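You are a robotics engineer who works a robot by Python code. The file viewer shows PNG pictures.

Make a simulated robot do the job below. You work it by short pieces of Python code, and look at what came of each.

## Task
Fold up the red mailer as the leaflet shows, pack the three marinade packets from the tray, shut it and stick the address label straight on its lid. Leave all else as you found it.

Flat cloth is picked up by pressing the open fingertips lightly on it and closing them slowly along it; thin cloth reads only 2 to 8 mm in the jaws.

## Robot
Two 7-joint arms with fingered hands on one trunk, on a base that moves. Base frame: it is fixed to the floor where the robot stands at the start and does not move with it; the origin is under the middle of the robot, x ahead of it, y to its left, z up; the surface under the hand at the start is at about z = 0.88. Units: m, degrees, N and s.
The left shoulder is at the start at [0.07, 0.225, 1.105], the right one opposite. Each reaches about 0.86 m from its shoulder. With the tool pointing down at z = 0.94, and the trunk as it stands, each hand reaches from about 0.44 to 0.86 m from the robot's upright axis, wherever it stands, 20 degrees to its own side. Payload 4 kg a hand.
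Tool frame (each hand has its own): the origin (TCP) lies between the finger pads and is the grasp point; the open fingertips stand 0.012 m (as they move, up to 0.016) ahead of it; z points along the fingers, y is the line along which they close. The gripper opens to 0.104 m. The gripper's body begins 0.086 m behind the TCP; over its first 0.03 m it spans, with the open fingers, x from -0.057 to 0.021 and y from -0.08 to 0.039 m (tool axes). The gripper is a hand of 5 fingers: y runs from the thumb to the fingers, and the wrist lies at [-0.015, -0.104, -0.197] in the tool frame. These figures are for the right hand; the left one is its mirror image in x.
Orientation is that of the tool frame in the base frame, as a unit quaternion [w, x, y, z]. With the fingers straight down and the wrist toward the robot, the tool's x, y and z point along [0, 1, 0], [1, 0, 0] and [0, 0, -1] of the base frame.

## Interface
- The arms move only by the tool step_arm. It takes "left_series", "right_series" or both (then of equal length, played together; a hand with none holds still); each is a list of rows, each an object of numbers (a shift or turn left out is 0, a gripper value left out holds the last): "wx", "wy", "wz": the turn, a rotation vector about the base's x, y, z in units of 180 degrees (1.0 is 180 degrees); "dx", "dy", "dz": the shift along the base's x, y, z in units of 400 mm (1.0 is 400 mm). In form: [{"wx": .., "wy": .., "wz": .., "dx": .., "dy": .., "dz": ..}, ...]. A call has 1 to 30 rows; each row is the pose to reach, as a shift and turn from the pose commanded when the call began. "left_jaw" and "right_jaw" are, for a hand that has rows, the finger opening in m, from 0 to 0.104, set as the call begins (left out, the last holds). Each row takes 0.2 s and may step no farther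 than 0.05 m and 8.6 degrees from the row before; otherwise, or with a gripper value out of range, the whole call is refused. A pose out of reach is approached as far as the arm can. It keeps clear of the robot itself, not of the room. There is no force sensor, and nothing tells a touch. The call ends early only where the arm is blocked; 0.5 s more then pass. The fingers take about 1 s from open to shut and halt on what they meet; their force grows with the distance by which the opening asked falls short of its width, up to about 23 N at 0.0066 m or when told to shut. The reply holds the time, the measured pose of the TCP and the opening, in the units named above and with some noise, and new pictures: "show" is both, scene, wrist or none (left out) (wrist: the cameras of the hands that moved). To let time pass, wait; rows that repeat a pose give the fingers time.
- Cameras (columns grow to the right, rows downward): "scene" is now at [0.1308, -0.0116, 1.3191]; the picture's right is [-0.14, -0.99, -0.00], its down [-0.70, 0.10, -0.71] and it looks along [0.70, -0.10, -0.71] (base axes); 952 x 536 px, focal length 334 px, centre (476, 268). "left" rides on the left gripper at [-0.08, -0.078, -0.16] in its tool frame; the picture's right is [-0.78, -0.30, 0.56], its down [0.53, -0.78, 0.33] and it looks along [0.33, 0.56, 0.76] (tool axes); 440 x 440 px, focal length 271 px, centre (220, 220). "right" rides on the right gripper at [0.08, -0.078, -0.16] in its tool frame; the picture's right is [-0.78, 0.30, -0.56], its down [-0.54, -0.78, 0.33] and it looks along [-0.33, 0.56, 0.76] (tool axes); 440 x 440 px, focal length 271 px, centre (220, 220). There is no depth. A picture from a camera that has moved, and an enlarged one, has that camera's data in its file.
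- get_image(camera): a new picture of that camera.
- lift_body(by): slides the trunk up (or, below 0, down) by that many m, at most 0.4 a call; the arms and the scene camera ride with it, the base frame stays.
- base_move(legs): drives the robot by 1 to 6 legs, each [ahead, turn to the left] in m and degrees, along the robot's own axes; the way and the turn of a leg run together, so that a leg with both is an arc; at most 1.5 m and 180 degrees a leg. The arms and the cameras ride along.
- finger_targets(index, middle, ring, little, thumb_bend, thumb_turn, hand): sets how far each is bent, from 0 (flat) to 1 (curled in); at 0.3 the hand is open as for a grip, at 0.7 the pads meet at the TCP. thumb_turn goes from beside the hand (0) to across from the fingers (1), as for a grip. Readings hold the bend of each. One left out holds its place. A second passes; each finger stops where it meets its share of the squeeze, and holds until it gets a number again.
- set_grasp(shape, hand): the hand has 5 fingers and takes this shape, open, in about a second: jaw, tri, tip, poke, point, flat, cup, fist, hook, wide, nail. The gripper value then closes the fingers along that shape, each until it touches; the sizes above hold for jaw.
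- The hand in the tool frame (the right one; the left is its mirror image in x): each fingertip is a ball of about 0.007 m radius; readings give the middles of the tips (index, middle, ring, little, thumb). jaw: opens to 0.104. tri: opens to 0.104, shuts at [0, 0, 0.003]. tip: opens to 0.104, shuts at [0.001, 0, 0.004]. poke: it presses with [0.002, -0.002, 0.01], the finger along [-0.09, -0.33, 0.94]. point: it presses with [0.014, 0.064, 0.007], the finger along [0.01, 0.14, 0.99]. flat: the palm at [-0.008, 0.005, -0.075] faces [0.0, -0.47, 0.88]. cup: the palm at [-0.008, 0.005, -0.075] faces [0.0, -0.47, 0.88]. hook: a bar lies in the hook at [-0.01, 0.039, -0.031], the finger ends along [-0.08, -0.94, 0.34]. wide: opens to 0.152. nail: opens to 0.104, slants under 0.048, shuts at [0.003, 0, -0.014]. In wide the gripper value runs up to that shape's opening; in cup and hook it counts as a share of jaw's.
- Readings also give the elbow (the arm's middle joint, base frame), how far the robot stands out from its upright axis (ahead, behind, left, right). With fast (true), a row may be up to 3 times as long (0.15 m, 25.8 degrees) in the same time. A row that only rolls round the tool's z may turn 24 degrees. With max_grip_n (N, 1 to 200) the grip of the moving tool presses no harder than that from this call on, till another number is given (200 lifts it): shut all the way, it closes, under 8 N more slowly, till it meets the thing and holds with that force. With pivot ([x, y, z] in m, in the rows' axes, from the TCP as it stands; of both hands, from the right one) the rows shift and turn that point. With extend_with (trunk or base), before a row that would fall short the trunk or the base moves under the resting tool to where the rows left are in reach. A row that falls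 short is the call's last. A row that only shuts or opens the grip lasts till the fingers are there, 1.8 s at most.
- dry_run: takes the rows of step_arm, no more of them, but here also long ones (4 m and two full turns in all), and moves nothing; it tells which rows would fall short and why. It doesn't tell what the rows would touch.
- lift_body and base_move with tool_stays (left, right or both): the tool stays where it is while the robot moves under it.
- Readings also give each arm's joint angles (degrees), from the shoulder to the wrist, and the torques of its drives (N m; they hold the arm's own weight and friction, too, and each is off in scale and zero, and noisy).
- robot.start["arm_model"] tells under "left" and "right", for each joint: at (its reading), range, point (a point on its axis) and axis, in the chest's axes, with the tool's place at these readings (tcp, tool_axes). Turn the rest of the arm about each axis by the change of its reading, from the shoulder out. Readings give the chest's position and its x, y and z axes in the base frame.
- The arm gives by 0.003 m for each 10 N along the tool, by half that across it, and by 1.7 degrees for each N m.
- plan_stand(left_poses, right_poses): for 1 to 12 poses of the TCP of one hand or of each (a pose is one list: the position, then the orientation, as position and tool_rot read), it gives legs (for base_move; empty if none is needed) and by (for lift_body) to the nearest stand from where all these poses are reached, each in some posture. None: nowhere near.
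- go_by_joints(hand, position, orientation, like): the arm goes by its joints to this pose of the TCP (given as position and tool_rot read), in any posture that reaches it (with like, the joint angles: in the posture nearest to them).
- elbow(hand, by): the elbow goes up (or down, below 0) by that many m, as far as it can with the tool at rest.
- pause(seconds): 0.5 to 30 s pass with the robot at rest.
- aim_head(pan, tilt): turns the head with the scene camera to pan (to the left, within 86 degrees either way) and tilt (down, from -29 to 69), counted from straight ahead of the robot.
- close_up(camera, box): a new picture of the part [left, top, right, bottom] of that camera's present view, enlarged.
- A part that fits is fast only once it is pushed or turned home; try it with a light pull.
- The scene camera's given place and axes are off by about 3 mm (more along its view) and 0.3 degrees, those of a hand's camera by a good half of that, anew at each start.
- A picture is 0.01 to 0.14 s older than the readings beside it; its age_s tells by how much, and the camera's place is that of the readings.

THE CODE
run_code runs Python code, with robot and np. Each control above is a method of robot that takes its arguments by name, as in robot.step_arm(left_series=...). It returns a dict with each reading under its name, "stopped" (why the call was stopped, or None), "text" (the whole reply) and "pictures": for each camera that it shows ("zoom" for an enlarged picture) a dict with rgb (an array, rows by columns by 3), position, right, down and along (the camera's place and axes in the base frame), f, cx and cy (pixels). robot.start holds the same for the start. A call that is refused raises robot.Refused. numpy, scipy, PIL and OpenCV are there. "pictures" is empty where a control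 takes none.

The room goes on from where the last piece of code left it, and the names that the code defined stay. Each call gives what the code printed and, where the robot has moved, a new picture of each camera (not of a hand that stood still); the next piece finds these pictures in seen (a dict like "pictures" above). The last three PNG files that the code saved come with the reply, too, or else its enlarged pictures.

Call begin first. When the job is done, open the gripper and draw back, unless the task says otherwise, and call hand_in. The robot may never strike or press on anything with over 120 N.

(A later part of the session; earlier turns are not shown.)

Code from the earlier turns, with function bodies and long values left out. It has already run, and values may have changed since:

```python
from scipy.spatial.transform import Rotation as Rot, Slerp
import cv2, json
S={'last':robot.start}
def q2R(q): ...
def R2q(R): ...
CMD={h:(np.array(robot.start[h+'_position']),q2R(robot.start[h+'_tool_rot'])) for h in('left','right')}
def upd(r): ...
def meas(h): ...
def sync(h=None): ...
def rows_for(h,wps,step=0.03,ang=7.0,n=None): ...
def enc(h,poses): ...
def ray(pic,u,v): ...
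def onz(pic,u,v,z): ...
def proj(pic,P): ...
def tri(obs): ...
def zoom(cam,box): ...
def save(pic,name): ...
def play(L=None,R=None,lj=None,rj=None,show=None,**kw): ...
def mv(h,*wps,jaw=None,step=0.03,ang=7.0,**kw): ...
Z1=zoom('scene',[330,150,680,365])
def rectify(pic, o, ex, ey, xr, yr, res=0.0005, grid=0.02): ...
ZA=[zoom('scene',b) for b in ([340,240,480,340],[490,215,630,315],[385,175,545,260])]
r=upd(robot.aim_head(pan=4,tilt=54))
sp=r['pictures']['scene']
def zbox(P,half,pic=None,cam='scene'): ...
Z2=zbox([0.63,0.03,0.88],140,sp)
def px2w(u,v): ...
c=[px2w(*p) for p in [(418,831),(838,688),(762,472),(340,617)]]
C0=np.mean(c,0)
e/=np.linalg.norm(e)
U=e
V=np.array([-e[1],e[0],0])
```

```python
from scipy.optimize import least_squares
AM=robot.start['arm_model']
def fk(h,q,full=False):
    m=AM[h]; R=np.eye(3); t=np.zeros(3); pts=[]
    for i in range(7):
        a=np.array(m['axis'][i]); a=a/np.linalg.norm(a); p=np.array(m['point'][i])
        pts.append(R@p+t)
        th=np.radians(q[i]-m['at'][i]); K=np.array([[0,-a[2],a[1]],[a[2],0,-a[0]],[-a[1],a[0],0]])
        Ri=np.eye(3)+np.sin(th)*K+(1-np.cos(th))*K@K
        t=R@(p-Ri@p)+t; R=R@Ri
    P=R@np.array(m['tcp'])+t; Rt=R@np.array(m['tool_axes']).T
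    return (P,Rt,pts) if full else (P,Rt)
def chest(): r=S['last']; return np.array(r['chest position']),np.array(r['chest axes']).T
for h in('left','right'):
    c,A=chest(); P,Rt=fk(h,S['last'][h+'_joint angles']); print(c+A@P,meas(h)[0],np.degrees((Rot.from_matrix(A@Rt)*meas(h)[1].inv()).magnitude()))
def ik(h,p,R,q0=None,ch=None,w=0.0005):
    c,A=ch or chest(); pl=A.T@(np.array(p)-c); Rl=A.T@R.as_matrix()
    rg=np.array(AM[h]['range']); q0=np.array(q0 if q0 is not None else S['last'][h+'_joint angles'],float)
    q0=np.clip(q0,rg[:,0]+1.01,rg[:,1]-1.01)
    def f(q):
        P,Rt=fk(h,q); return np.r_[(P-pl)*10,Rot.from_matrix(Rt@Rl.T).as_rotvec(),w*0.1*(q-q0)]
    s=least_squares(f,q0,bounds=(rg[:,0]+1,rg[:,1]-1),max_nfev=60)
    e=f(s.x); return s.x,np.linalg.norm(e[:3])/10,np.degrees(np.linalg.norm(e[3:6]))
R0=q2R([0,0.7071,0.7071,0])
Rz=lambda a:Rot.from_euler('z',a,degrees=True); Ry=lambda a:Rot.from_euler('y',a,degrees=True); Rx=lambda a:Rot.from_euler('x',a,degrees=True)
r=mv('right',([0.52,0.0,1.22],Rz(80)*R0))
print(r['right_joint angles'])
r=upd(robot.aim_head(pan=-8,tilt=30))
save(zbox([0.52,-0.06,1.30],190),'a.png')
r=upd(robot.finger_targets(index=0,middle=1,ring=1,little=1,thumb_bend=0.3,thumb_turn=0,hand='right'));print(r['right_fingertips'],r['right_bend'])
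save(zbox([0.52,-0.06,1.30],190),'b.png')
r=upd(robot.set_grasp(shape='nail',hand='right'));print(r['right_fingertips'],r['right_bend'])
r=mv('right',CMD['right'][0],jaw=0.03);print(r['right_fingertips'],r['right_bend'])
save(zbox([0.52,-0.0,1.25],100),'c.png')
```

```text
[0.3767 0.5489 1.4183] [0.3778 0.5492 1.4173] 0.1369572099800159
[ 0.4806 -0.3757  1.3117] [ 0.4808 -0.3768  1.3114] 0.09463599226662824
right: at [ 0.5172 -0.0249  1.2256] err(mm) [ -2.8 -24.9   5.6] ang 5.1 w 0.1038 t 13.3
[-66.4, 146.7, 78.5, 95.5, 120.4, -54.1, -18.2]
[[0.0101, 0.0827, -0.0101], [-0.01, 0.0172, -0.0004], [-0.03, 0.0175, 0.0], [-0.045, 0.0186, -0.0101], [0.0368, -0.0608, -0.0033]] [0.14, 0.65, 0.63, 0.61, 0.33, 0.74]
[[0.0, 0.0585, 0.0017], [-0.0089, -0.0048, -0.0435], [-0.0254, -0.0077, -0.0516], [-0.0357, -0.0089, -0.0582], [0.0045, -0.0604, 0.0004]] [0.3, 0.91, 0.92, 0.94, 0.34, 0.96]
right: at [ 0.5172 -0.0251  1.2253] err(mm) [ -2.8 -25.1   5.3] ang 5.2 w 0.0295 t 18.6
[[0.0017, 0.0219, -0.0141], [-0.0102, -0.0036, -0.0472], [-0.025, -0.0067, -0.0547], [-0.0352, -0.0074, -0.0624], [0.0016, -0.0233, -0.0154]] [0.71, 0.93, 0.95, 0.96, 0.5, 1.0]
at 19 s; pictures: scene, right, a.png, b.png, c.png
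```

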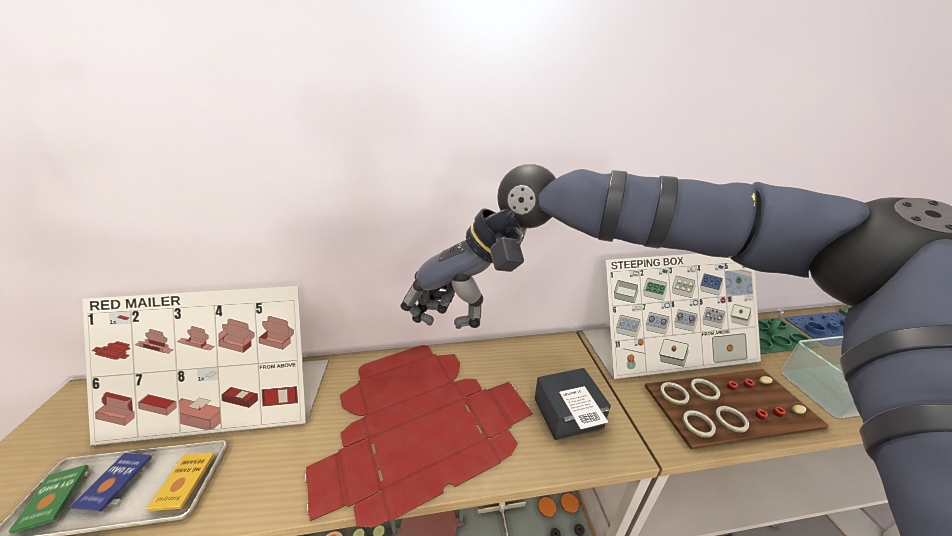

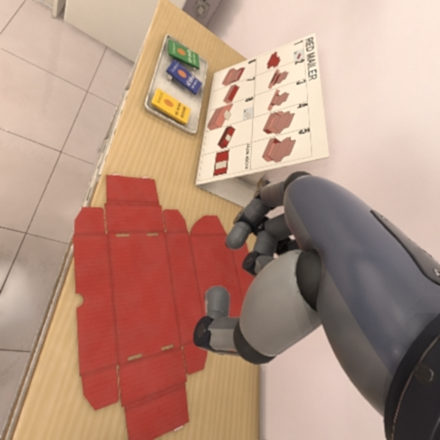

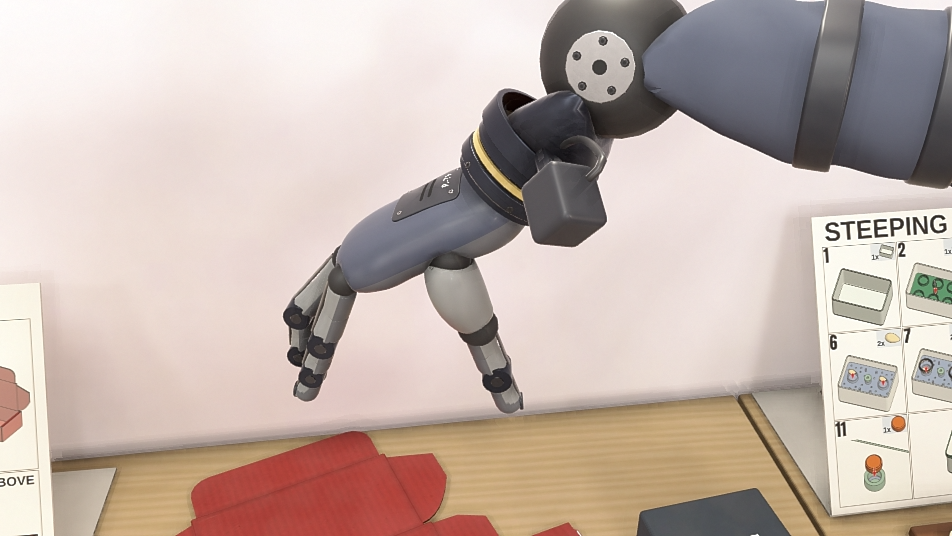

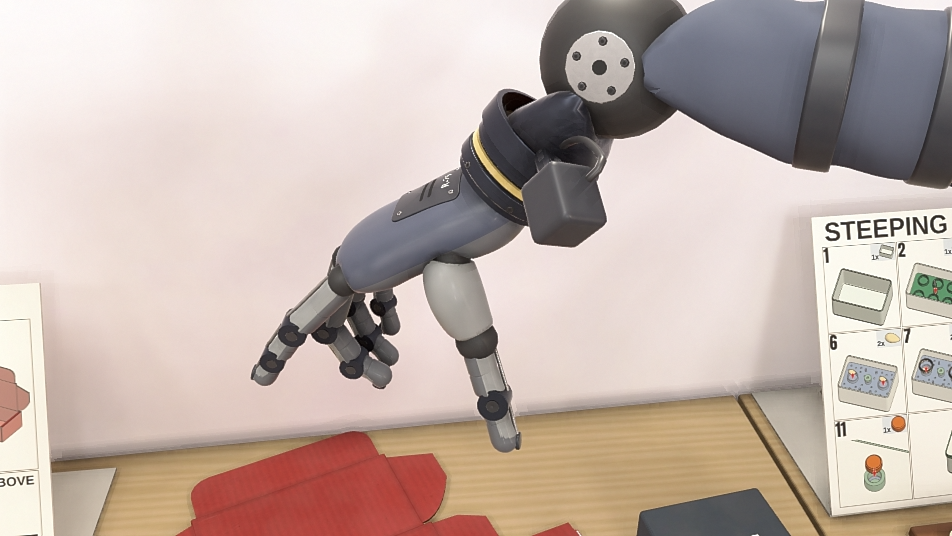

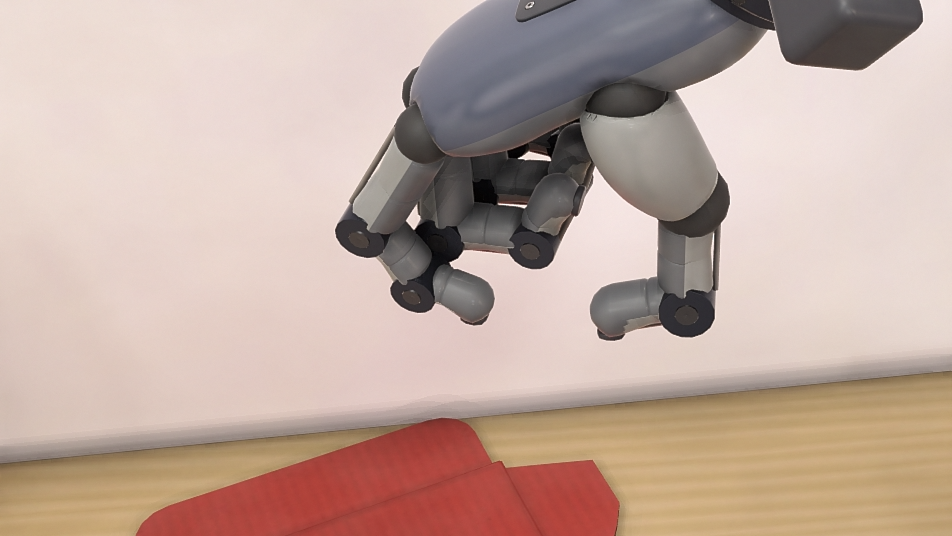

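```python
sync('right')
def fing(h,wait=1.0,**k):
    r=upd(robot.finger_targets(hand=h,**k))
    if wait: r=upd(robot.pause(seconds=wait))
    return r
TAB={}
for b in [0,0.15,0.3,0.45,0.6,0.7,0.85,1.0]:
    r=fing('right',index=b,middle=b,ring=b,little=b,thumb_bend=0,thumb_turn=0,wait=2.0 if b==0 else 0.5)
    TAB[b]=r['right_fingertips']; print(b,r['right_fingertips'],r['right_bend'])
    if b==0: save(zbox([0.52,-0.03,1.30],130),'a.png')
r=fing('right',index=0,wait=2);print(r['right_fingertips'],r['right_bend'])
save(zbox([0.52,-0.03,1.30],130),'b.png')
for tb,tt in[(0.3,0),(0.6,0),(1,0),(0,0.5),(0.3,0.5),(0.6,0.5),(0,1),(0.3,1),(0.5,1),(0.7,1),(1,1)]:
    r=fing('right',thumb_bend=tb,thumb_turn=tt,wait=1.5);print(tb,tt,r['right_fingertips'][4],r['right_bend'])
save(zbox([0.52,-0.03,1.30],130),'c.png')
```

```text
0 [[0.0111, 0.091, -0.0203], [-0.0102, 0.0706, -0.0067], [-0.0301, 0.0601, -0.0119], [-0.0466, 0.049, -0.0268], [0.063, -0.0754, -0.0241]] [0.06, 0.24, 0.31, 0.42, 0.01, 0.56]
0.15 [[0.0082, 0.0787, -0.0077], [-0.0102, 0.0844, -0.0025], [-0.0294, 0.0734, -0.0062], [-0.0452, 0.0583, -0.0219], [0.1035, -0.0514, -0.0795]] [0.15, 0.15, 0.21, 0.3, 0.0, 0.14]
0.3 [[0.0052, 0.0598, 0.003], [-0.0106, 0.0588, 0.004], [-0.0281, 0.0591, -0.0002], [-0.0432, 0.0574, -0.0196], [0.1073, -0.0459, -0.0902]] [0.31, 0.3, 0.3, 0.29, 0.0, 0.03]
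0.45 [[0.0059, 0.0525, 0.0048], [-0.0106, 0.0401, 0.0035], [-0.0264, 0.0401, 0.0005], [-0.0432, 0.0416, -0.0132], [0.1073, -0.0459, -0.0902]] [0.35, 0.45, 0.45, 0.44, 0.0, 0.03]
0.6 [[0.0065, 0.0199, 0.0041], [-0.0105, 0.0193, 0.0034], [-0.0272, 0.0207, 0.0], [-0.042, 0.0313, -0.0103], [0.1073, -0.0459, -0.0902]] [0.59, 0.6, 0.6, 0.53, 0.0, 0.02]
0.7 [[0.0063, 0.0069, 0.0034], [-0.0102, 0.0069, 0.0044], [-0.0282, 0.0072, -0.0001], [-0.0414, 0.0122, -0.012], [0.1073, -0.0459, -0.0902]] [0.7, 0.7, 0.7, 0.68, 0.0, 0.02]
0.85 [[0.0042, -0.0127, -0.0148], [-0.0093, -0.012, -0.0217], [-0.0239, -0.0154, -0.0244], [-0.0416, -0.0051, -0.0198], [0.1073, -0.0459, -0.0902]] [0.8, 0.82, 0.82, 0.76, 0.0, 0.02]
1.0 [[0.004, -0.0157, -0.0408], [-0.0091, -0.0132, -0.0501], [-0.0244, -0.0166, -0.0561], [-0.0307, -0.0188, -0.0409], [0.1073, -0.0459, -0.0902]] [0.91, 0.96, 0.96, 0.88, 0.0, 0.02]
[[0.01, 0.0791, -0.0141], [-0.0083, -0.0072, -0.057], [-0.0249, -0.0097, -0.0628], [-0.0352, -0.01, -0.0674], [0.1073, -0.0459, -0.0902]] [0.17, 1.0, 1.0, 1.0, 0.0, 0.02]
0.3 0 [0.1081, -0.0281, -0.0799] [0.0, 1.0, 1.0, 1.0, 0.29, 0.01]
0.6 0 [0.0985, 0.0004, -0.0679] [0.0, 1.0, 1.0, 1.0, 0.34, 0.02]
1 0 [0.0336, 0.0381, -0.0421] [0.0, 1.0, 1.0, 1.0, 1.0, 0.66]
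0 0.5 [0.073, -0.0704, -0.0281] [0.0, 1.0, 1.0, 1.0, 0.09, 0.48]
0.3 0.5 [0.0708, -0.0547, -0.0213] [0.0, 1.0, 1.0, 1.0, 0.3, 0.5]
0.6 0.5 [0.062, -0.0182, -0.0144] [0.0, 1.0, 1.0, 1.0, 0.38, 0.54]
0 1 [0.0021, -0.0781, -0.008] [0.0, 1.0, 1.0, 1.0, 0.0, 0.96]
0.3 1 [-0.0004, -0.0609, 0.0006] [0.0, 1.0, 1.0, 1.0, 0.32, 0.97]
0.5 1 [-0.0004, -0.0339, 0.0025] [0.0, 1.0, 1.0, 1.0, 0.58, 0.99]
0.7 1 [0.0004, -0.0073, 0.0022] [0.0, 1.0, 1.0, 1.0, 0.78, 0.99]
1 1 [0.0107, 0.0364, -0.034] [0.0, 1.0, 1.0, 1.0, 1.0, 0.93]
at 66 s; pictures: scene, right, a.png, b.png, c.png
```

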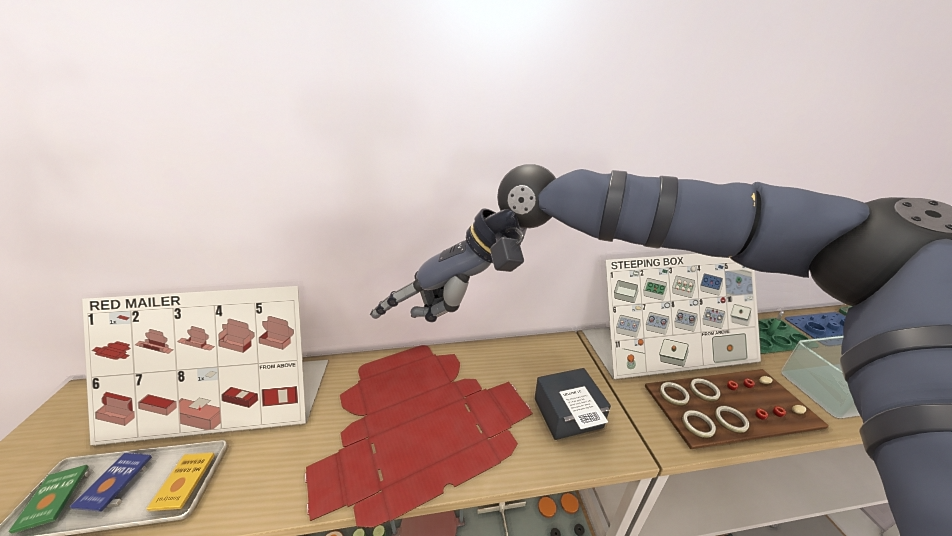

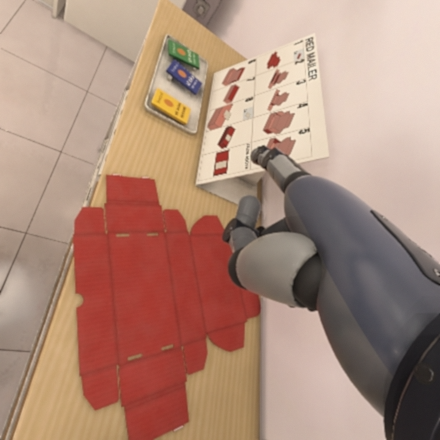

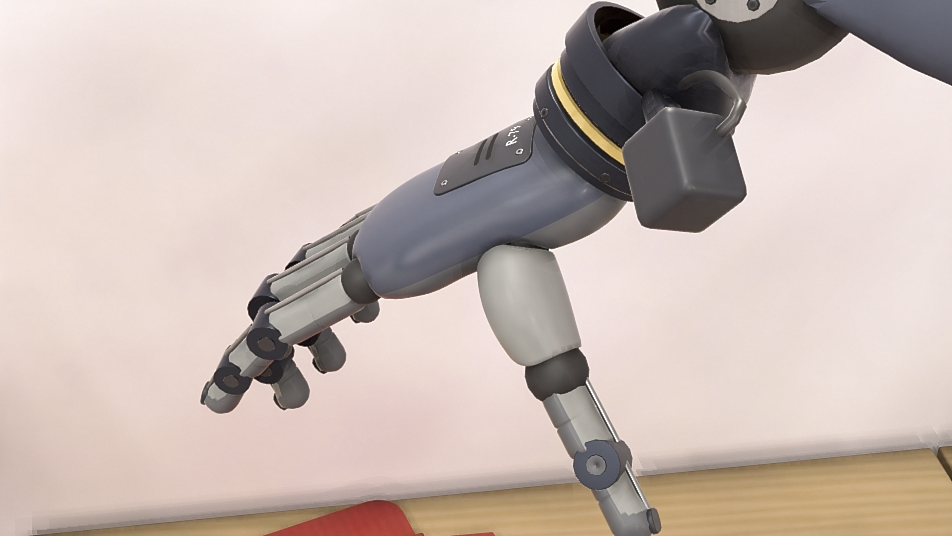

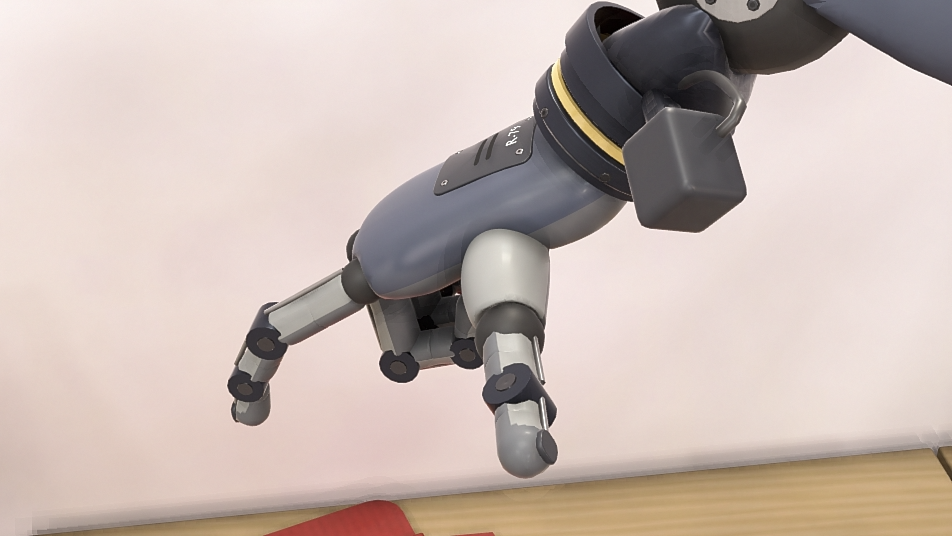

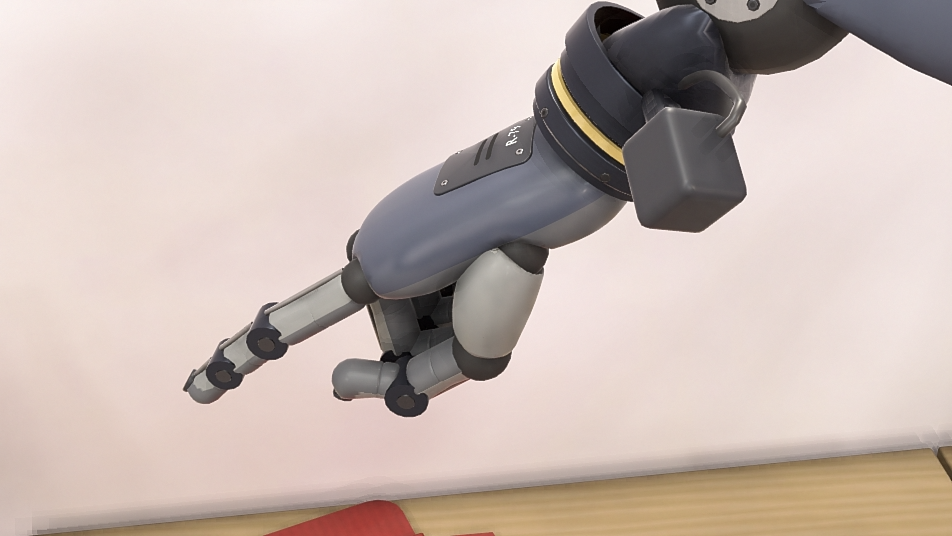

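```python
def fing(h,tmax=5.0,**k):
    r=upd(robot.finger_targets(hand=h,**k)); prev=np.array(r[h+'_fingertips']); t=1
    while t<tmax:
        r=upd(robot.pause(seconds=0.5)); t+=0.5; cur=np.array(r[h+'_fingertips'])
        if np.abs(cur-prev).max()<0.0006: break
        prev=cur
    return r
def grasp(h,shape,tmax=5):
    r=upd(robot.set_grasp(shape=shape,hand=h)); prev=np.array(r[h+'_fingertips']); t=1
    while t<tmax:
        r=upd(robot.pause(seconds=0.5)); t+=0.5; cur=np.array(r[h+'_fingertips'])
        if np.abs(cur-prev).max()<0.0006: break
        prev=cur
    return r
def tips(h):
    p,R=meas(h); return p+R.apply(np.array(S['last'][h+'_fingertips']))
def goj(h,p,R,like=None):
    k=dict(hand=h,position=[float(x) for x in p],orientation=R2q(R))
    if like is not None: k['like']=[float(x) for x in like]
    r=upd(robot.go_by_joints(**k)); sync(h); print(h,meas(h)[0],r[h+'_joint angles'],r[h+'_elbow']); return r
Rt=Ry(35)*Rz(90)*R0
pt=np.array([0.48,0.03,1.20])
q,e1,e2=ik('right',pt,Rt,q0=[20,40,0,90,90,-60,0]); print(q,e1,e2)
r=goj('right',pt,Rt,q)
def side(h,name,x=0.01):
    p,R=meas(h); M=R.as_matrix()
    z=zbox(p+R.apply([0,-0.01,-0.09]),230)
    im=rectify(z,p+M[:,0]*x,-M[:,1],-M[:,2],(-0.13,0.17),(-0.03,0.25),res=0.0004)
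    save(im,name); return im
ims=[]
print(S['last']['right_fingertips']); ims.append(side('right','a.png'))
r=grasp('right','jaw'); print(r['right_fingertips']); ims.append(side('right','a.png'))
r=mv('right',CMD['right'][0],jaw=0.0); r=upd(robot.pause(seconds=1)); print(r['right_fingertips']); ims.append(side('right','a.png'))
r=grasp('right','poke'); print(r['right_fingertips']); ims.append(side('right','a.png'))
save(np.hstack(ims[:2]),'a.png'); save(np.hstack(ims[2:]),'b.png')
```

```text
[  68.1132    1.9769  -34.4395   66.1605   93.7819 -111.1239  -14.8863] 2.7390788069851007e-06 0.0014513842930074954
right [0.4806 0.032  1.1993] [77.2, 11.1, -56.2, 66.2, 113.2, -97.8, -18.2] [0.3891, -0.2718, 1.2455]
[[0.0126, 0.0965, -0.0237], [-0.0083, -0.0072, -0.057], [-0.0249, -0.0097, -0.0628], [-0.0358, -0.0089, -0.0666], [0.0107, 0.0364, -0.034]]
[[0.0075, 0.0592, 0.0009], [-0.0108, 0.0587, 0.0038], [-0.0277, 0.0591, -0.0008], [-0.0416, 0.0541, -0.0172], [-0.0004, -0.0588, 0.0016]]
right: at [0.4808 0.0318 1.1991] err(mm) [ 0.2 -0.2 -0.2] ang 0.2 w 0.0 t 77.4
[[0.0085, 0.0027, 0.0033], [-0.0116, 0.0032, 0.0024], [-0.0278, 0.0044, -0.0003], [-0.0432, 0.0049, -0.0125], [-0.001, -0.0001, 0.0009]]
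[[0.0025, -0.0003, 0.003], [-0.0094, -0.0044, -0.0476], [-0.0251, -0.0073, -0.0548], [-0.0377, -0.0088, -0.0618], [0.0063, -0.0028, -0.0402]]
at 81 s; pictures: scene, right, a.png, b.png
```

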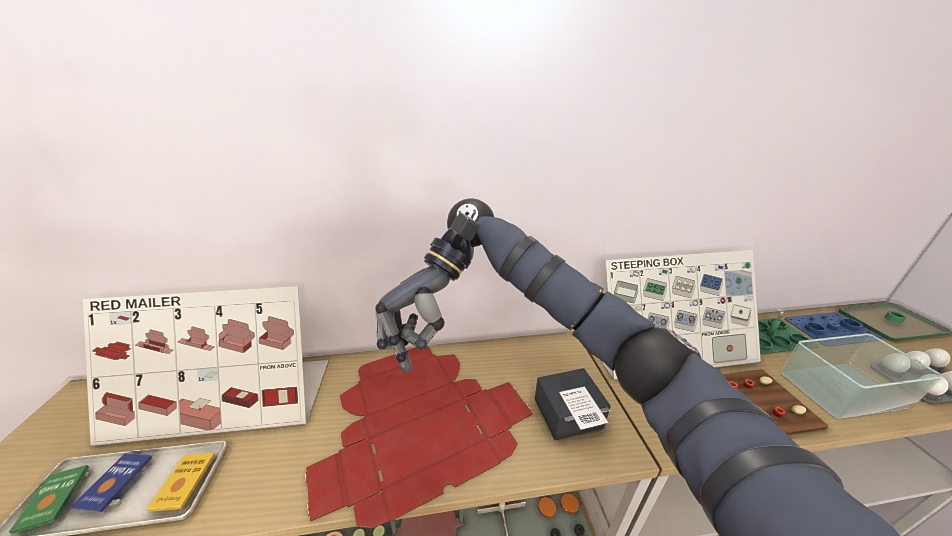

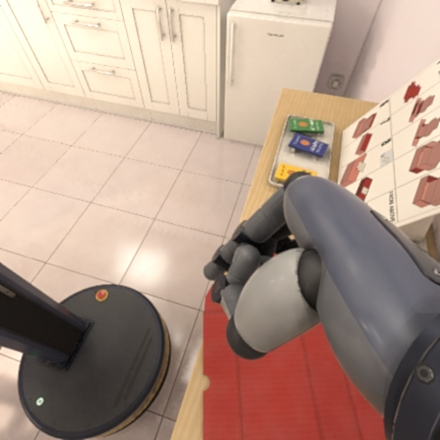

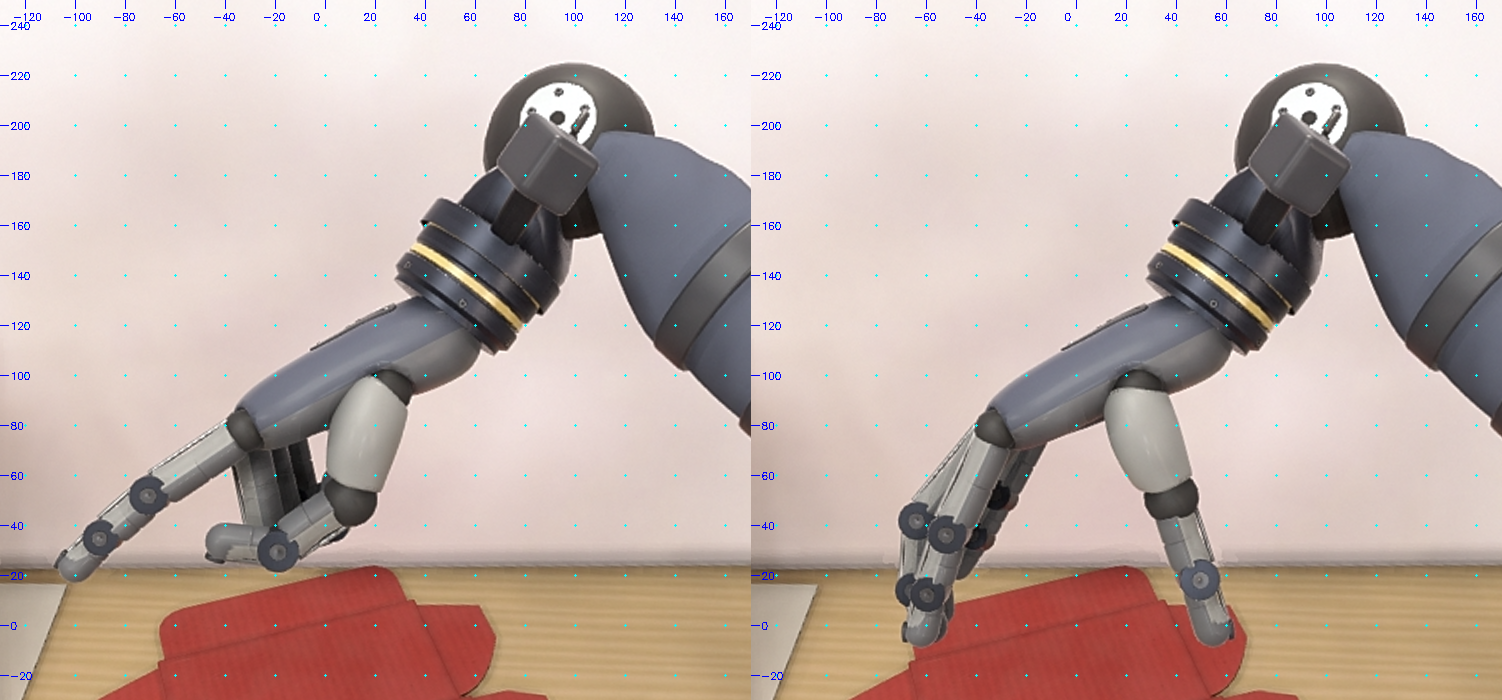

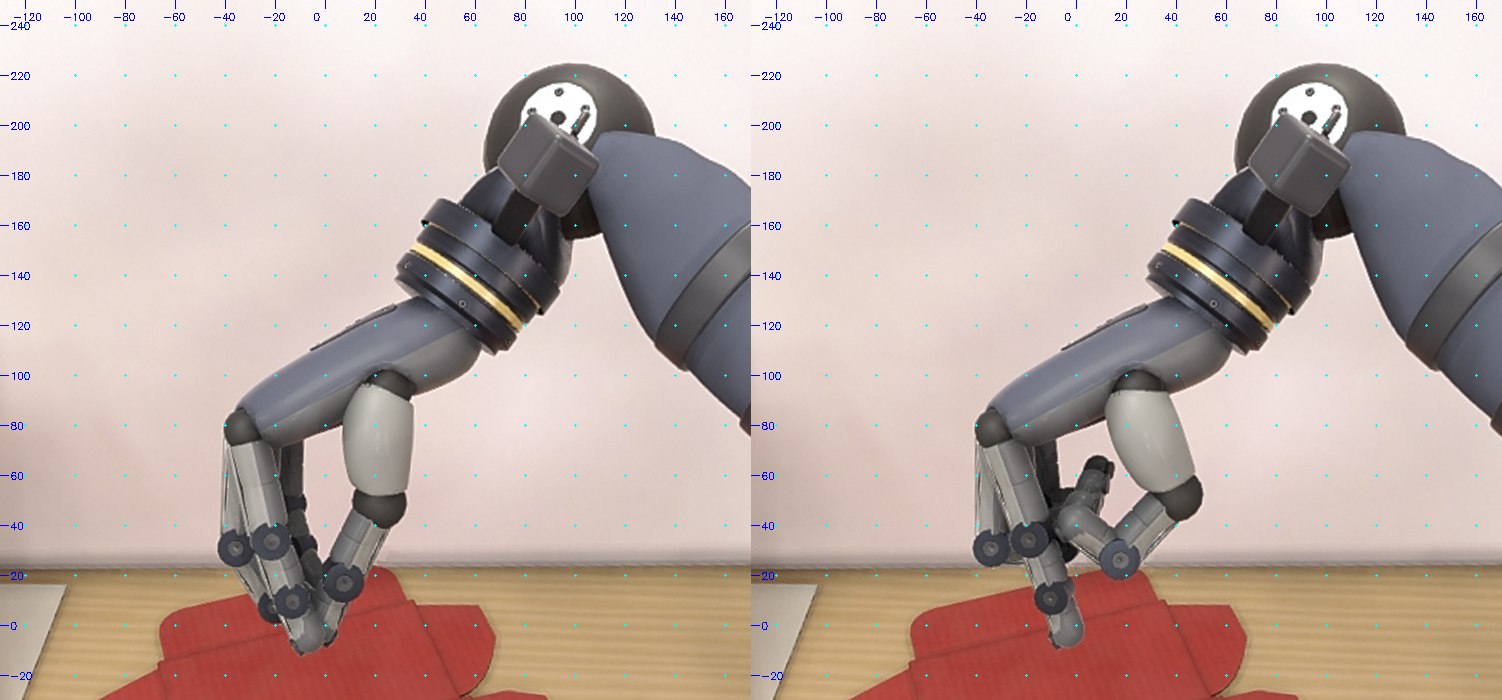

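```python
def Rh(yaw=0,pitch=0,roll=0): return Rz(yaw)*Ry(pitch)*Rx(roll)*R0
BX={'C':C0+U*(-0.001)+V*0.0005,'yaw':18.9}
BX['C'][2]=0.882
def axes(yaw=None):
    a=np.radians(BX['yaw'] if yaw is None else yaw); return np.array([np.sin(a),-np.cos(a),0]),np.array([np.cos(a),np.sin(a),0])
def W(u,v,z=0):   # box frame in mm -> world; z from the top face of the base
    Uu,Vv=axes(); return BX['C']+(Uu*u+Vv*v+np.array([0,0,z]))/1000
def B(P):
    Uu,Vv=axes(); d=np.array(P)-BX['C']; return np.round(np.stack([d@Uu,d@Vv,d[...,2]],-1)*1000,1)
QL=[30,30,0,90,60,-60,0]
def best_ik(h,p,R,n=12,seed=0):
    rg=np.array(AM[h]['range']); rs=np.random.RandomState(seed); out=[]
    for i in range(n):
        q0=np.array([rs.uniform(0,70),rs.uniform(10,70),rs.uniform(-50,30),rs.uniform(50,110),rs.uniform(-120,120),rs.uniform(-90,90),rs.uniform(-100,100)])
        q,e1,e2=ik(h,p,R,q0)
        if e1<0.001 and e2<0.5: out.append((np.min(np.minimum(q-rg[:,0],rg[:,1]-q)),q))
    out.sort(key=lambda t:-t[0]); return out
pr,Rr=np.array([0.45,-0.25,1.10]),Rh(20)
o=best_ik('right',pr,Rr); [print(round(m),q.round()) for m,q in o[:4]]
pl,Rl=W(-20,10,120),Rh(-71.1)
o2=best_ik('left',pl,Rl); [print(round(m),q.round()) for m,q in o2[:6]]
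```

```text
12 [ 38.  69. -33. 132.  62. -75.  33.]
12 [ 27.  58. -17. 132.  58. -85.  27.]
12 [ 31.  63. -23. 132.  60. -81.  30.]
12 [-30. 124.  16. 132.  63. -31.  60.]
36 [ 48.  19. -41.  83.  64. -79. -32.]
34 [ 47.  18. -38.  83.  62. -81. -33.]
28 [ 43.  12. -29.  83.  54. -87. -37.]
26 [ 42.  10. -25.  83.  51. -89. -38.]
23 [ 40.   7. -21.  83.  48. -92. -41.]
19 [  60.   28.  -61.   83. -102.   65.  153.]
at 81 s; pictures: none, as the robot has not moved
```

```python
r=upd(robot.base_move(legs=[[-0.12,0]])); sync(); print(r['robot x, y, heading'],r['chest position'])
pr,Rr=np.array([0.42,-0.25,1.10]),Rh(20)
o=best_ik('right',pr,Rr); print(o[0])
goj('right',pr,Rr,o[0][1])
pl,Rl=W(-20,10,150),Rh(-71.1)
o2=best_ik('left',pl,Rl); print(o2[0])
r=goj('left',pl,Rl,o2[0][1])
r=upd(robot.aim_head(pan=3,tilt=50))
```

```text
STOPPED: stopped in leg 1: the robot was blocked (the scanner: something stands in the base's way); the commanded pose is now the measured one
[-0.1134, 0.0008, -0.1] [-0.1137, 0.0015, 1.3054]
(np.float64(29.23365557073835), array([ 63.344 ,  63.3365, -59.103 , 114.7663,  64.7393, -68.0294,  29.1904]))
right [ 0.4198 -0.2505  1.0988] [64.4, 63.5, -60.7, 114.8, 64.8, -67.4, 29.5] [0.1057, -0.5122, 1.2448]
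(np.float64(36.953189392602056), array([ 85.7606,  13.9532, -98.5784,  43.4327, -56.5881,  54.7808, 126.7751]))
left [0.5773 0.049  1.0315] [86.5, 13.7, -99.9, 43.0, -54.8, 54.8, 126.1] [0.2804, 0.2845, 1.2807]
at 97 s; pictures: scene, right, left
```

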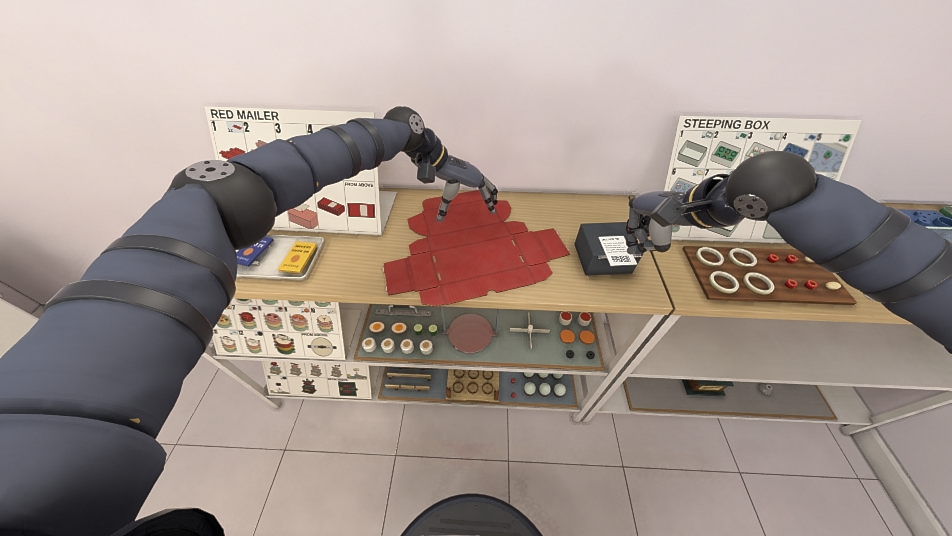

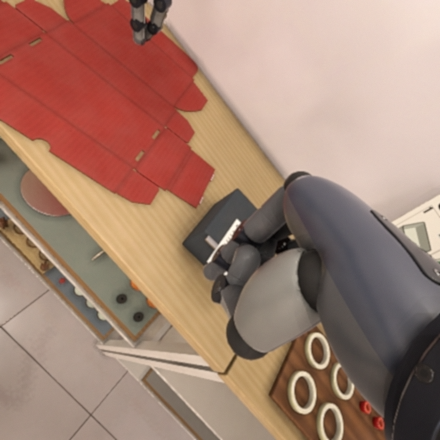

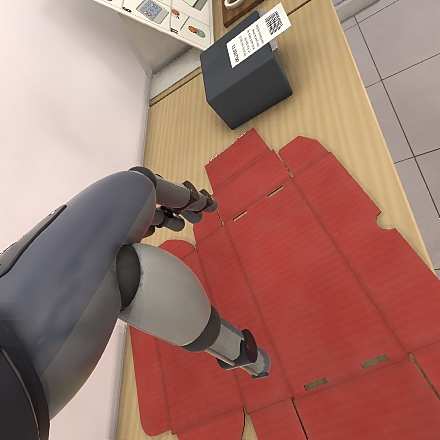

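```python
def jac(h,q,pt_tool=np.zeros(3)):
    P,Rt,pts=fk(h,q,True); X=P+Rt@pt_tool; J=np.zeros((3,7))
    for i in range(7):
        dq=np.array(q,float); dq[i]+=0.01; P2,R2=fk(h,dq); J[:,i]=(P2+R2@pt_tool-X)/np.radians(0.01)
    return J
def tq(h): return np.array(S['last'][h+'_joint torques'])
def force(h,t0,pt=np.zeros(3)):
    J=jac(h,S['last'][h+'_joint angles'],np.array(pt)); w=np.array([1,1,1,1.5,5,5,5.])
    return -np.linalg.lstsq(J.T*w[:,None],(tq(h)-t0)*w,rcond=None)[0]   # force on the hand
import io,contextlib
def quiet(f,*a,**k):
    with contextlib.redirect_stdout(io.StringIO()) as s: r=f(*a,**k)
    if 'STOPPED' in s.getvalue(): print(s.getvalue())
    return r
mv('left',(W(-20,-5,30),Rl))
mv('left',W(-20,-5,17),step=0.005); t0=tq('left')
for z in [15,13,12,11,10,9,8]:
    quiet(mv,'left',W(-20,-5,z))
    print(z,B(meas('left')[0]),B(tips('left'))[[0,1,2,4],2],np.array(S['last']['left_fingertips'])[[0,1,4]].ravel()*1000,force('left',t0).round(1))
```

```text
left: at [0.5631 0.0432 0.9113] err(mm) [ 0.2 -0.5 -0.7] ang 0.2 w 0.1038 t 98.2
left: at [0.5628 0.0436 0.8986] err(mm) [-0.1 -0.1 -0.4] ang 0.2 w 0.1038 t 99.1
15 [-20.1  -5.3  14.6] [11.8 10.7 14.3 12.7] [ -5.7  58.    2.9  10.9  58.8   4.    0.  -59.8   1.8] [0.1 0.3 0.2]
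13 [-20.1  -5.4  13.7] [10.9  9.8 13.4 11.8] [ -5.7  58.    2.9  10.9  58.8   4.    0.  -59.8   1.8] [-0.   0.1  0.2]
12 [-19.   -4.1  12. ] [ 9.2  8.1 11.7 10.1] [ -5.7  58.    2.9  10.9  58.8   4.    0.  -59.8   1.8] [0.1 0.3 0.9]
11 [-19.1  -4.4  11.6] [ 8.9  7.9 11.6  9.5] [ -5.7  58.    2.9  10.9  58.8   4.    0.  -59.8   1.8] [0.7 0.1 2.6]
10 [-18.4  -4.4  11.7] [ 9.3  8.2 11.9  9.4] [ -5.7  58.    2.9  10.9  58.8   4.    0.  -59.8   1.8] [ 0.1 -0.3  4.2]
9 [-18.4  -4.2  11.7] [ 9.3  8.2 12.   9.4] [ -5.7  58.    2.9  10.9  58.8   4.    0.  -59.8   1.8] [0.1 0.1 4.4]
8 [-18.8  -4.6  12. ] [ 9.7  8.7 12.5  9.5] [ -5.7  58.    2.9  10.9  58.8   4.    0.  -59.8   1.8] [0.3 1.  6.4]
at 103 s; pictures: scene, left
```

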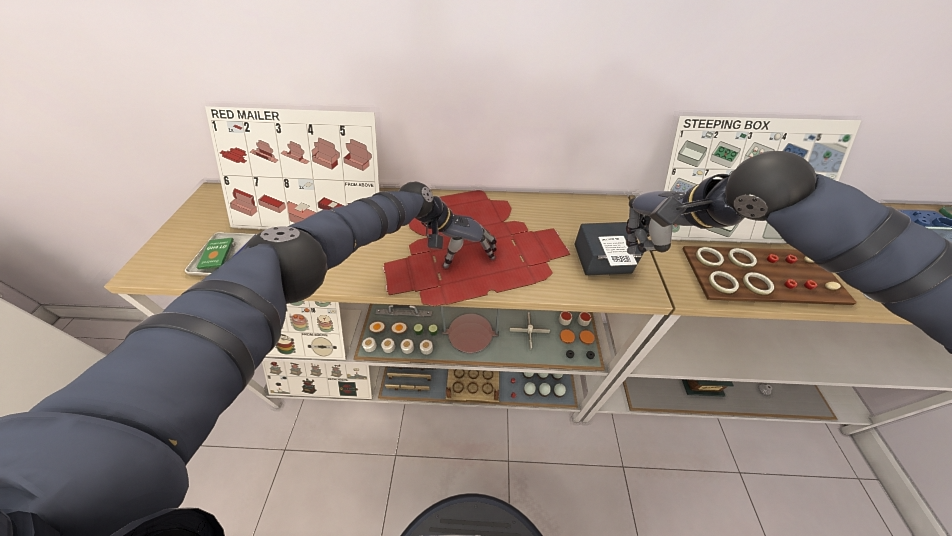

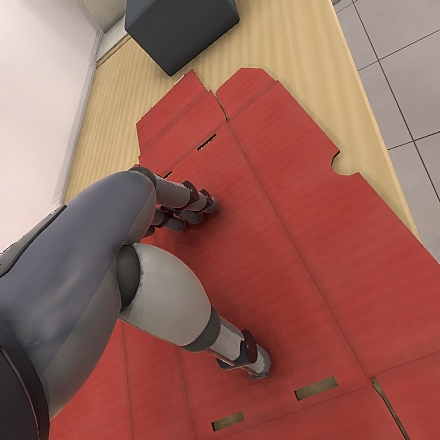

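```python
BX={'C':np.array([0.508,0.07,0.882]),'yaw':0.0}
r=mv('left',(W(-20,-5,8),Rh(-90)),step=0.005,ang=1.5)
print(force('left',t0),r['left_joint angles'])
def top(name='a.png',z=0,xr=(-0.26,0.26),yr=(-0.13,0.30),res=0.0005,half=None):
    pic=robot.get_image(camera='scene')['pictures']['scene']
    Uu,Vv=axes(); cs=np.array([proj(pic,W(x*1000,y*1000,z)) for x in xr for y in yr])
    l,t=cs.min(0); rr,b=cs.max(0)
    zz=zoom('scene',[max(l,0),max(t,0),min(rr,952),min(b,536)])
    save(rectify(zz,W(0,0,z),Uu,Vv,xr,yr,res=res),name); return zz
top();
```

```text
left: at [0.5041 0.0891 0.8939] err(mm) [ 1.1 -0.9  3.9] ang 1.0 w 0.104 t 106.5
[ 4.1468 -1.8495  5.8985] [71.8, 20.5, -96.8, 48.4, -54.3, 54.7, 100.4]
at 106 s; pictures: scene, left, a.png
```

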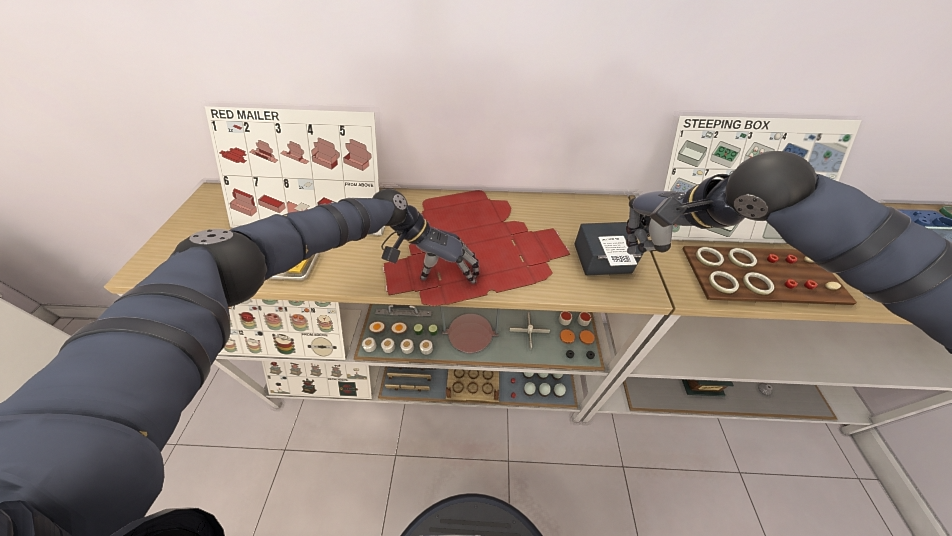

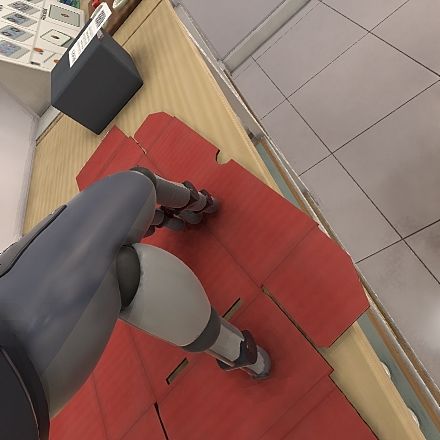

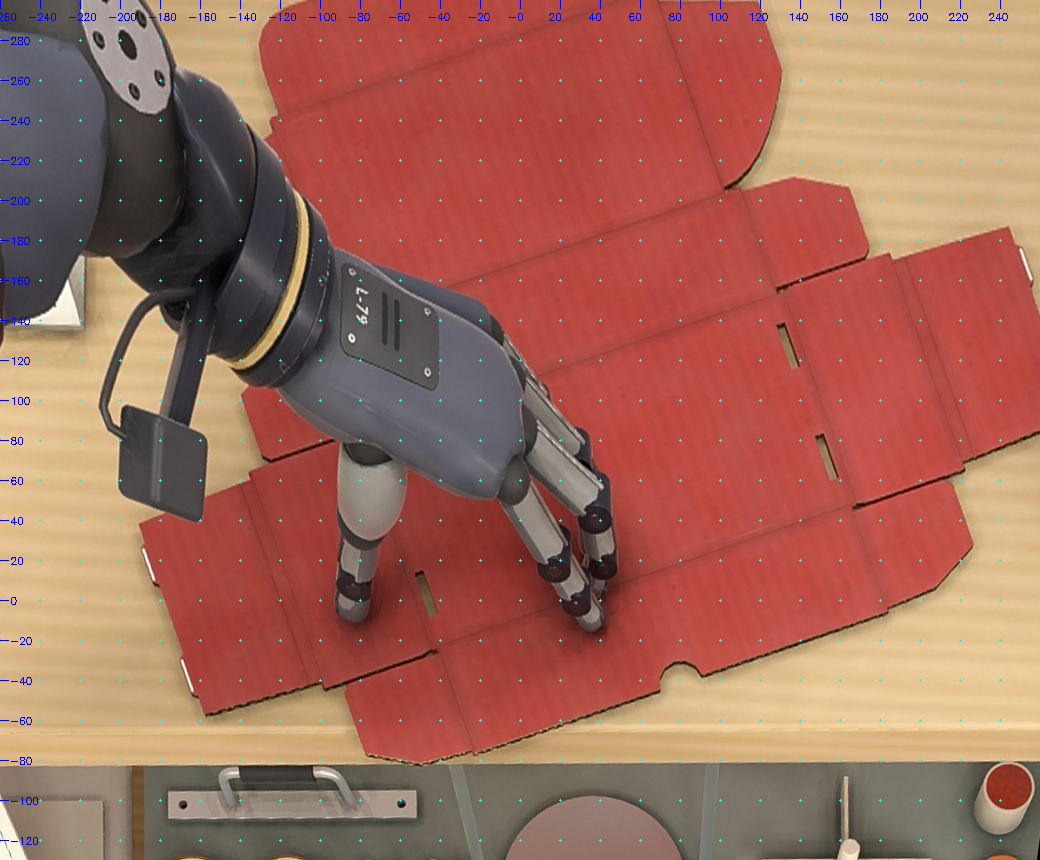

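```python
mv('left',CMD['left'][0]+[0,0,0.08],step=0.01)
BX={'C':C0+U*(-0.001)+V*0.0005,'yaw':18.9}; BX['C'][2]=0.882
# ---- blank model (mm, box frame; z=0 top face, mid-plane at -1.2)
ANG=dict(F=0,K=0,FL=0,FR=0,KL=0,KR=0,L=0,R=0,L2=0,R2=0,L3=0,R3=0,lid=0,flap=0,DL=0,DR=0)
def mir(P): return [(-x,y) for x,y in P]
PAN={}
PAN['base']=(None,None,None,[(-112.5,-56),(112.5,-56),(112.5,56),(-112.5,56)])
PAN['F']=('base',(0,-56),(-1,0),[(-109.5,-56),(109.5,-56),(109.5,-113),(11,-113),(8,-105),(0,-102),(-8,-105),(-11,-113),(-109.5,-113)])
PAN['K']=('base',(0,56),(1,0),[(-109.5,56),(109.5,56),(109.5,112.5),(-109.5,112.5)])
ear=[(109.5,58.5),(158,58.5),(161,62),(161,95),(136,109),(109.5,110.5)]
PAN['KR']=('K',(109.5,0),(0,-1),ear); PAN['KL']=('K',(-109.5,0),(0,1),mir(ear))
ef=[(x,-y) for x,y in ear]
PAN['FR']=('F',(109.5,0),(0,-1),ef); PAN['FL']=('F',(-109.5,0),(0,1),mir(ef))
s1=[(112.5,-57.5),(169.5,-57.5),(169.5,57.5),(112.5,57.5)]; s2=[(169.5,-53),(175.5,-53),(175.5,53),(169.5,53)]
s3=[(175.5,-53),(230,-50.5),(230,-40),(233,-38),(233,-21),(230,-19),(230,19),(233,21),(233,38),(230,40),(230,50.5),(175.5,53)]
PAN['R']=('base',(112.5,0),(0,-1),s1);PAN['R2']=('R',(169.5,0),(0,-1),s2);PAN['R3']=('R2',(175.5,0),(0,-1),s3)
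PAN['L']=('base',(-112.5,0),(0,1),mir(s1));PAN['L2']=('L',(-169.5,0),(0,1),mir(s2));PAN['L3']=('L2',(-175.5,0),(0,1),mir(s3))
PAN['lid']=('K',(0,112.5),(1,0),[(-101.5,112.5),(101.5,112.5),(101.5,221),(-101.5,221)])
PAN['flap']=('lid',(0,221),(1,0),[(-96.5,221),(96.5,221),(96.5,251),(91,265),(77,271),(-77,271),(-91,265),(-96.5,251)])
df=[(101.5,114.5),(115,118),(130,131),(148.5,160),(148.5,198),(101.5,214)]
PAN['DR']=('lid',(101.5,0),(0,-1),df);PAN['DL']=('lid',(-101.5,0),(0,1),mir(df))
ZM=-0.5
def ptf(name,A):
    par,o,ax,_=PAN[name]
    if par is None: return np.eye(3),np.zeros(3)
    Rp,tp=ptf(par,A); Rm=Rot.from_rotvec(np.radians(A[name])*np.array([ax[0],ax[1],0.])).as_matrix(); o=np.array([o[0],o[1],ZM])
    return Rp@Rm,Rp@(o-Rm@o)+tp
def PP(name,u,v,n=0,A=None,**k):
    A=dict(A or ANG,**k); Rm,t=ptf(name,A); return Rm@np.array([u,v,ZM+n])+t
def Wv(b): return W(b[0],b[1],b[2])
def overlay(pic,name=None,A=None,col=(0,255,0),only=None,im=None):
    A=A or ANG; im=np.ascontiguousarray(pic['rgb']).astype(np.uint8).copy() if im is None else im
    for n in (only or PAN):
        pts=np.array([proj(pic,Wv(PP(n,x,y,0,A)))-0.5 for x,y in PAN[n][3]])
        if np.abs(pts).max()<2e4: cv2.polylines(im,[(pts*16).astype(np.int32)],True,col,1,cv2.LINE_AA,4)
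    if name: save(im,name)
    return im
# ---- hand model (right hand, mm, tool frame)
MCP=np.array([[12,32,-79],[-9,35,-81],[-29,31,-83],[-47,24,-87]],float); LEN=[(47,26,15),(49,28,15),(47,26,15),(40,22,14)]
def chain(b,t,Ls,bulge,k=0.7):
    d=t-b; D=np.linalg.norm(d); e1=d/D; e2=bulge-(bulge@e1)*e1; e2/=np.linalg.norm(e2)
    best=None
    for a in np.radians(np.arange(0,125,2)):
        an=np.array([0,a,a*(1+k)]); P=np.cumsum(np.c_[np.cos(an),-np.sin(an)]*np.array(Ls)[:,None],0); er=abs(np.linalg.norm(P[-1])-D)
        if best is None or er<best[0]: best=(er,P)
    P=best[1]; th=-np.arctan2(P[-1,1],P[-1,0]); P=P@np.array([[np.cos(th),np.sin(th)],[-np.sin(th),np.cos(th)]])
    return [b]+[b+e1*x+e2*y for x,y in P[:2]]+[t]
def hand_spheres(h,ft=None):
    ft=np.array(S['last'][h+'_fingertips'] if ft is None else ft,float)*1000
    if h=='left': ft=ft*[-1,1,1]
    out=[]
    def seg(a,b,r1,r2,n):
        m=max(2,int(np.linalg.norm(b-a)/5)+1)
        for s in np.linspace(0,1,m): out.append((*(a+(b-a)*s),r1+(r2-r1)*s,n))
    for i,n in enumerate(['idx','mid','rng','lit']):
        d=ft[i]-MCP[i]; ch=chain(MCP[i],ft[i],LEN[i],np.array([0,d[2],-d[1]]))
        seg(ch[0],ch[1],9,8.5,n+'1');seg(ch[1],ch[2],8.5,7.5,n+'2');seg(ch[2],ch[3],7.5,7,n+'3')
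        seg(MCP[i]+[0,-8,-3],np.array([MCP[i][0]*0.7-5,-45,-115]),13,16,'palm')
    tb=np.array([10,-26,-96.]); d=ft[4]-tb; ch=chain(tb,ft[4],(48,33,19),np.array([0,-d[2],d[1]]),k=1.0)
    seg(ch[0],ch[1],14,11,'th1');seg(ch[1],ch[2],9.5,8.5,'th2');seg(ch[2],ch[3],8.5,8,'th3')
    out.append((-15,-60,-140,36,'cuff'));out.append((-15,-82,-168,30,'cuff'));out.append((-15,-104,-197,36,'wrist'));out.append((85,-85,-172,26,'cam'))
    P=np.array([o[:3] for o in out],float)
    if h=='left': P=P*[-1,1,1]
    return P/1000,np.array([o[3] for o in out]),np.array([o[4] for o in out])
def polydist(Q,poly):
    poly=np.array(poly,float); a=poly; b=np.roll(poly,-1,0); q=Q[:,None,:2]
    t=np.clip(((q-a)*(b-a)).sum(-1)/((b-a)**2).sum(-1),0,1); d=np.linalg.norm(q-(a+t[...,None]*(b-a)),axis=-1).min(1)
    x,y=Q[:,0:1],Q[:,1:2]
    with np.errstate(all='ignore'): ins=(((a[:,1]>y)!=(b[:,1]>y))&(x<(b[:,0]-a[:,0])*(y-a[:,1])/(b[:,1]-a[:,1])+a[:,0])).sum(1)%2==1
    return np.hypot(np.where(ins,0,d),Q[:,2]-ZM)
OBS={'table':([0.442,-1.3,0.85],[0.86,0.85,0.880]),'wall':([0.858,-2,0],[1,2,2]),'disp':([0.505,-0.365,0.88],[0.66,-0.218,0.95]),'leaf':([0.643,0.283,0.88],[0.84,0.72,1.16]),'tray':([0.48,0.40,0.88],[0.64,0.72,0.905])}
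def clear(h,p,R,A=None,HS=None,lim=6,skip=()):
    P,rad,nm=HS or hand_spheres(h); X=np.array(p)+R.apply(P); res={}
    Uu,Vv=axes(); d=X-BX['C']; Q=np.c_[d@Uu,d@Vv,d[:,2]]*1000
    for n in PAN:
        if n in skip: continue
        Rm,t=ptf(n,dict(ANG,**(A or {}))); dd=polydist((Q-t)@Rm,PAN[n][3])-rad-1.4; i=dd.argmin()
        if dd[i]<lim: res[n]=(str(nm[i]),round(float(dd[i]),1))
    for n,(lo,hi) in OBS.items():
        e=np.maximum(np.array(lo)-X,X-np.array(hi)); dd=(np.linalg.norm(np.maximum(e,0),axis=1)+np.minimum(e.max(1),0))*1000-rad; i=dd.argmin()
        if dd[i]<(lim if n=='table' else 25): res[n]=(str(nm[i]),round(float(dd[i]),1))
    return res
def hh(pl,Rl,pr,Rr,HL=None,HR=None):
    a,ra,na=HL or hand_spheres('left'); b,rb,nb=HR or hand_spheres('right')
    D=np.linalg.norm((pl+Rl.apply(a))[:,None]-(pr+Rr.apply(b))[None],axis=-1)*1000-ra[:,None]-rb[None]; i,j=np.unravel_index(D.argmin(),D.shape)
    return round(float(D[i,j]),1),str(na[i]),str(nb[j])
def stick(h): return fing(h,index=0,middle=1,ring=1,little=1,thumb_bend=1,thumb_turn=1,tmax=7)
stick('left'); r=stick('right'); print(r['left_fingertips'],r['right_fingertips'])
z=zbox(W(0,40,40),150); im=overlay(z)
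for h in('left','right'):
    P,rad,nm=hand_spheres(h); p,R=meas(h)
    for X,rr in list(zip(p+R.apply(P),rad))[::2]:
        c=proj(z,X); cv2.circle(im,(int(c[0]),int(c[1])),int(rr/1000*z['f']/((X-z['position'])@z['along'])),(0,255,255),1)
save(im,'a.png')
```

```text
left: at [0.5028 0.0906 0.9712] err(mm) [-0.2  0.6  1.2] ang 0.3 w 0.1035 t 108.6
[[-0.012, 0.0994, -0.0273], [0.0098, -0.0072, -0.0574], [0.0248, -0.0097, -0.0627], [0.0358, -0.0105, -0.0662], [-0.0113, 0.0358, -0.0339]] [[0.0116, 0.0995, -0.0272], [-0.0103, -0.0066, -0.0578], [-0.0248, -0.01, -0.0634], [-0.0377, -0.0104, -0.0666], [0.0112, 0.0363, -0.0339]]
at 123 s; pictures: scene, right, left, a.png
```

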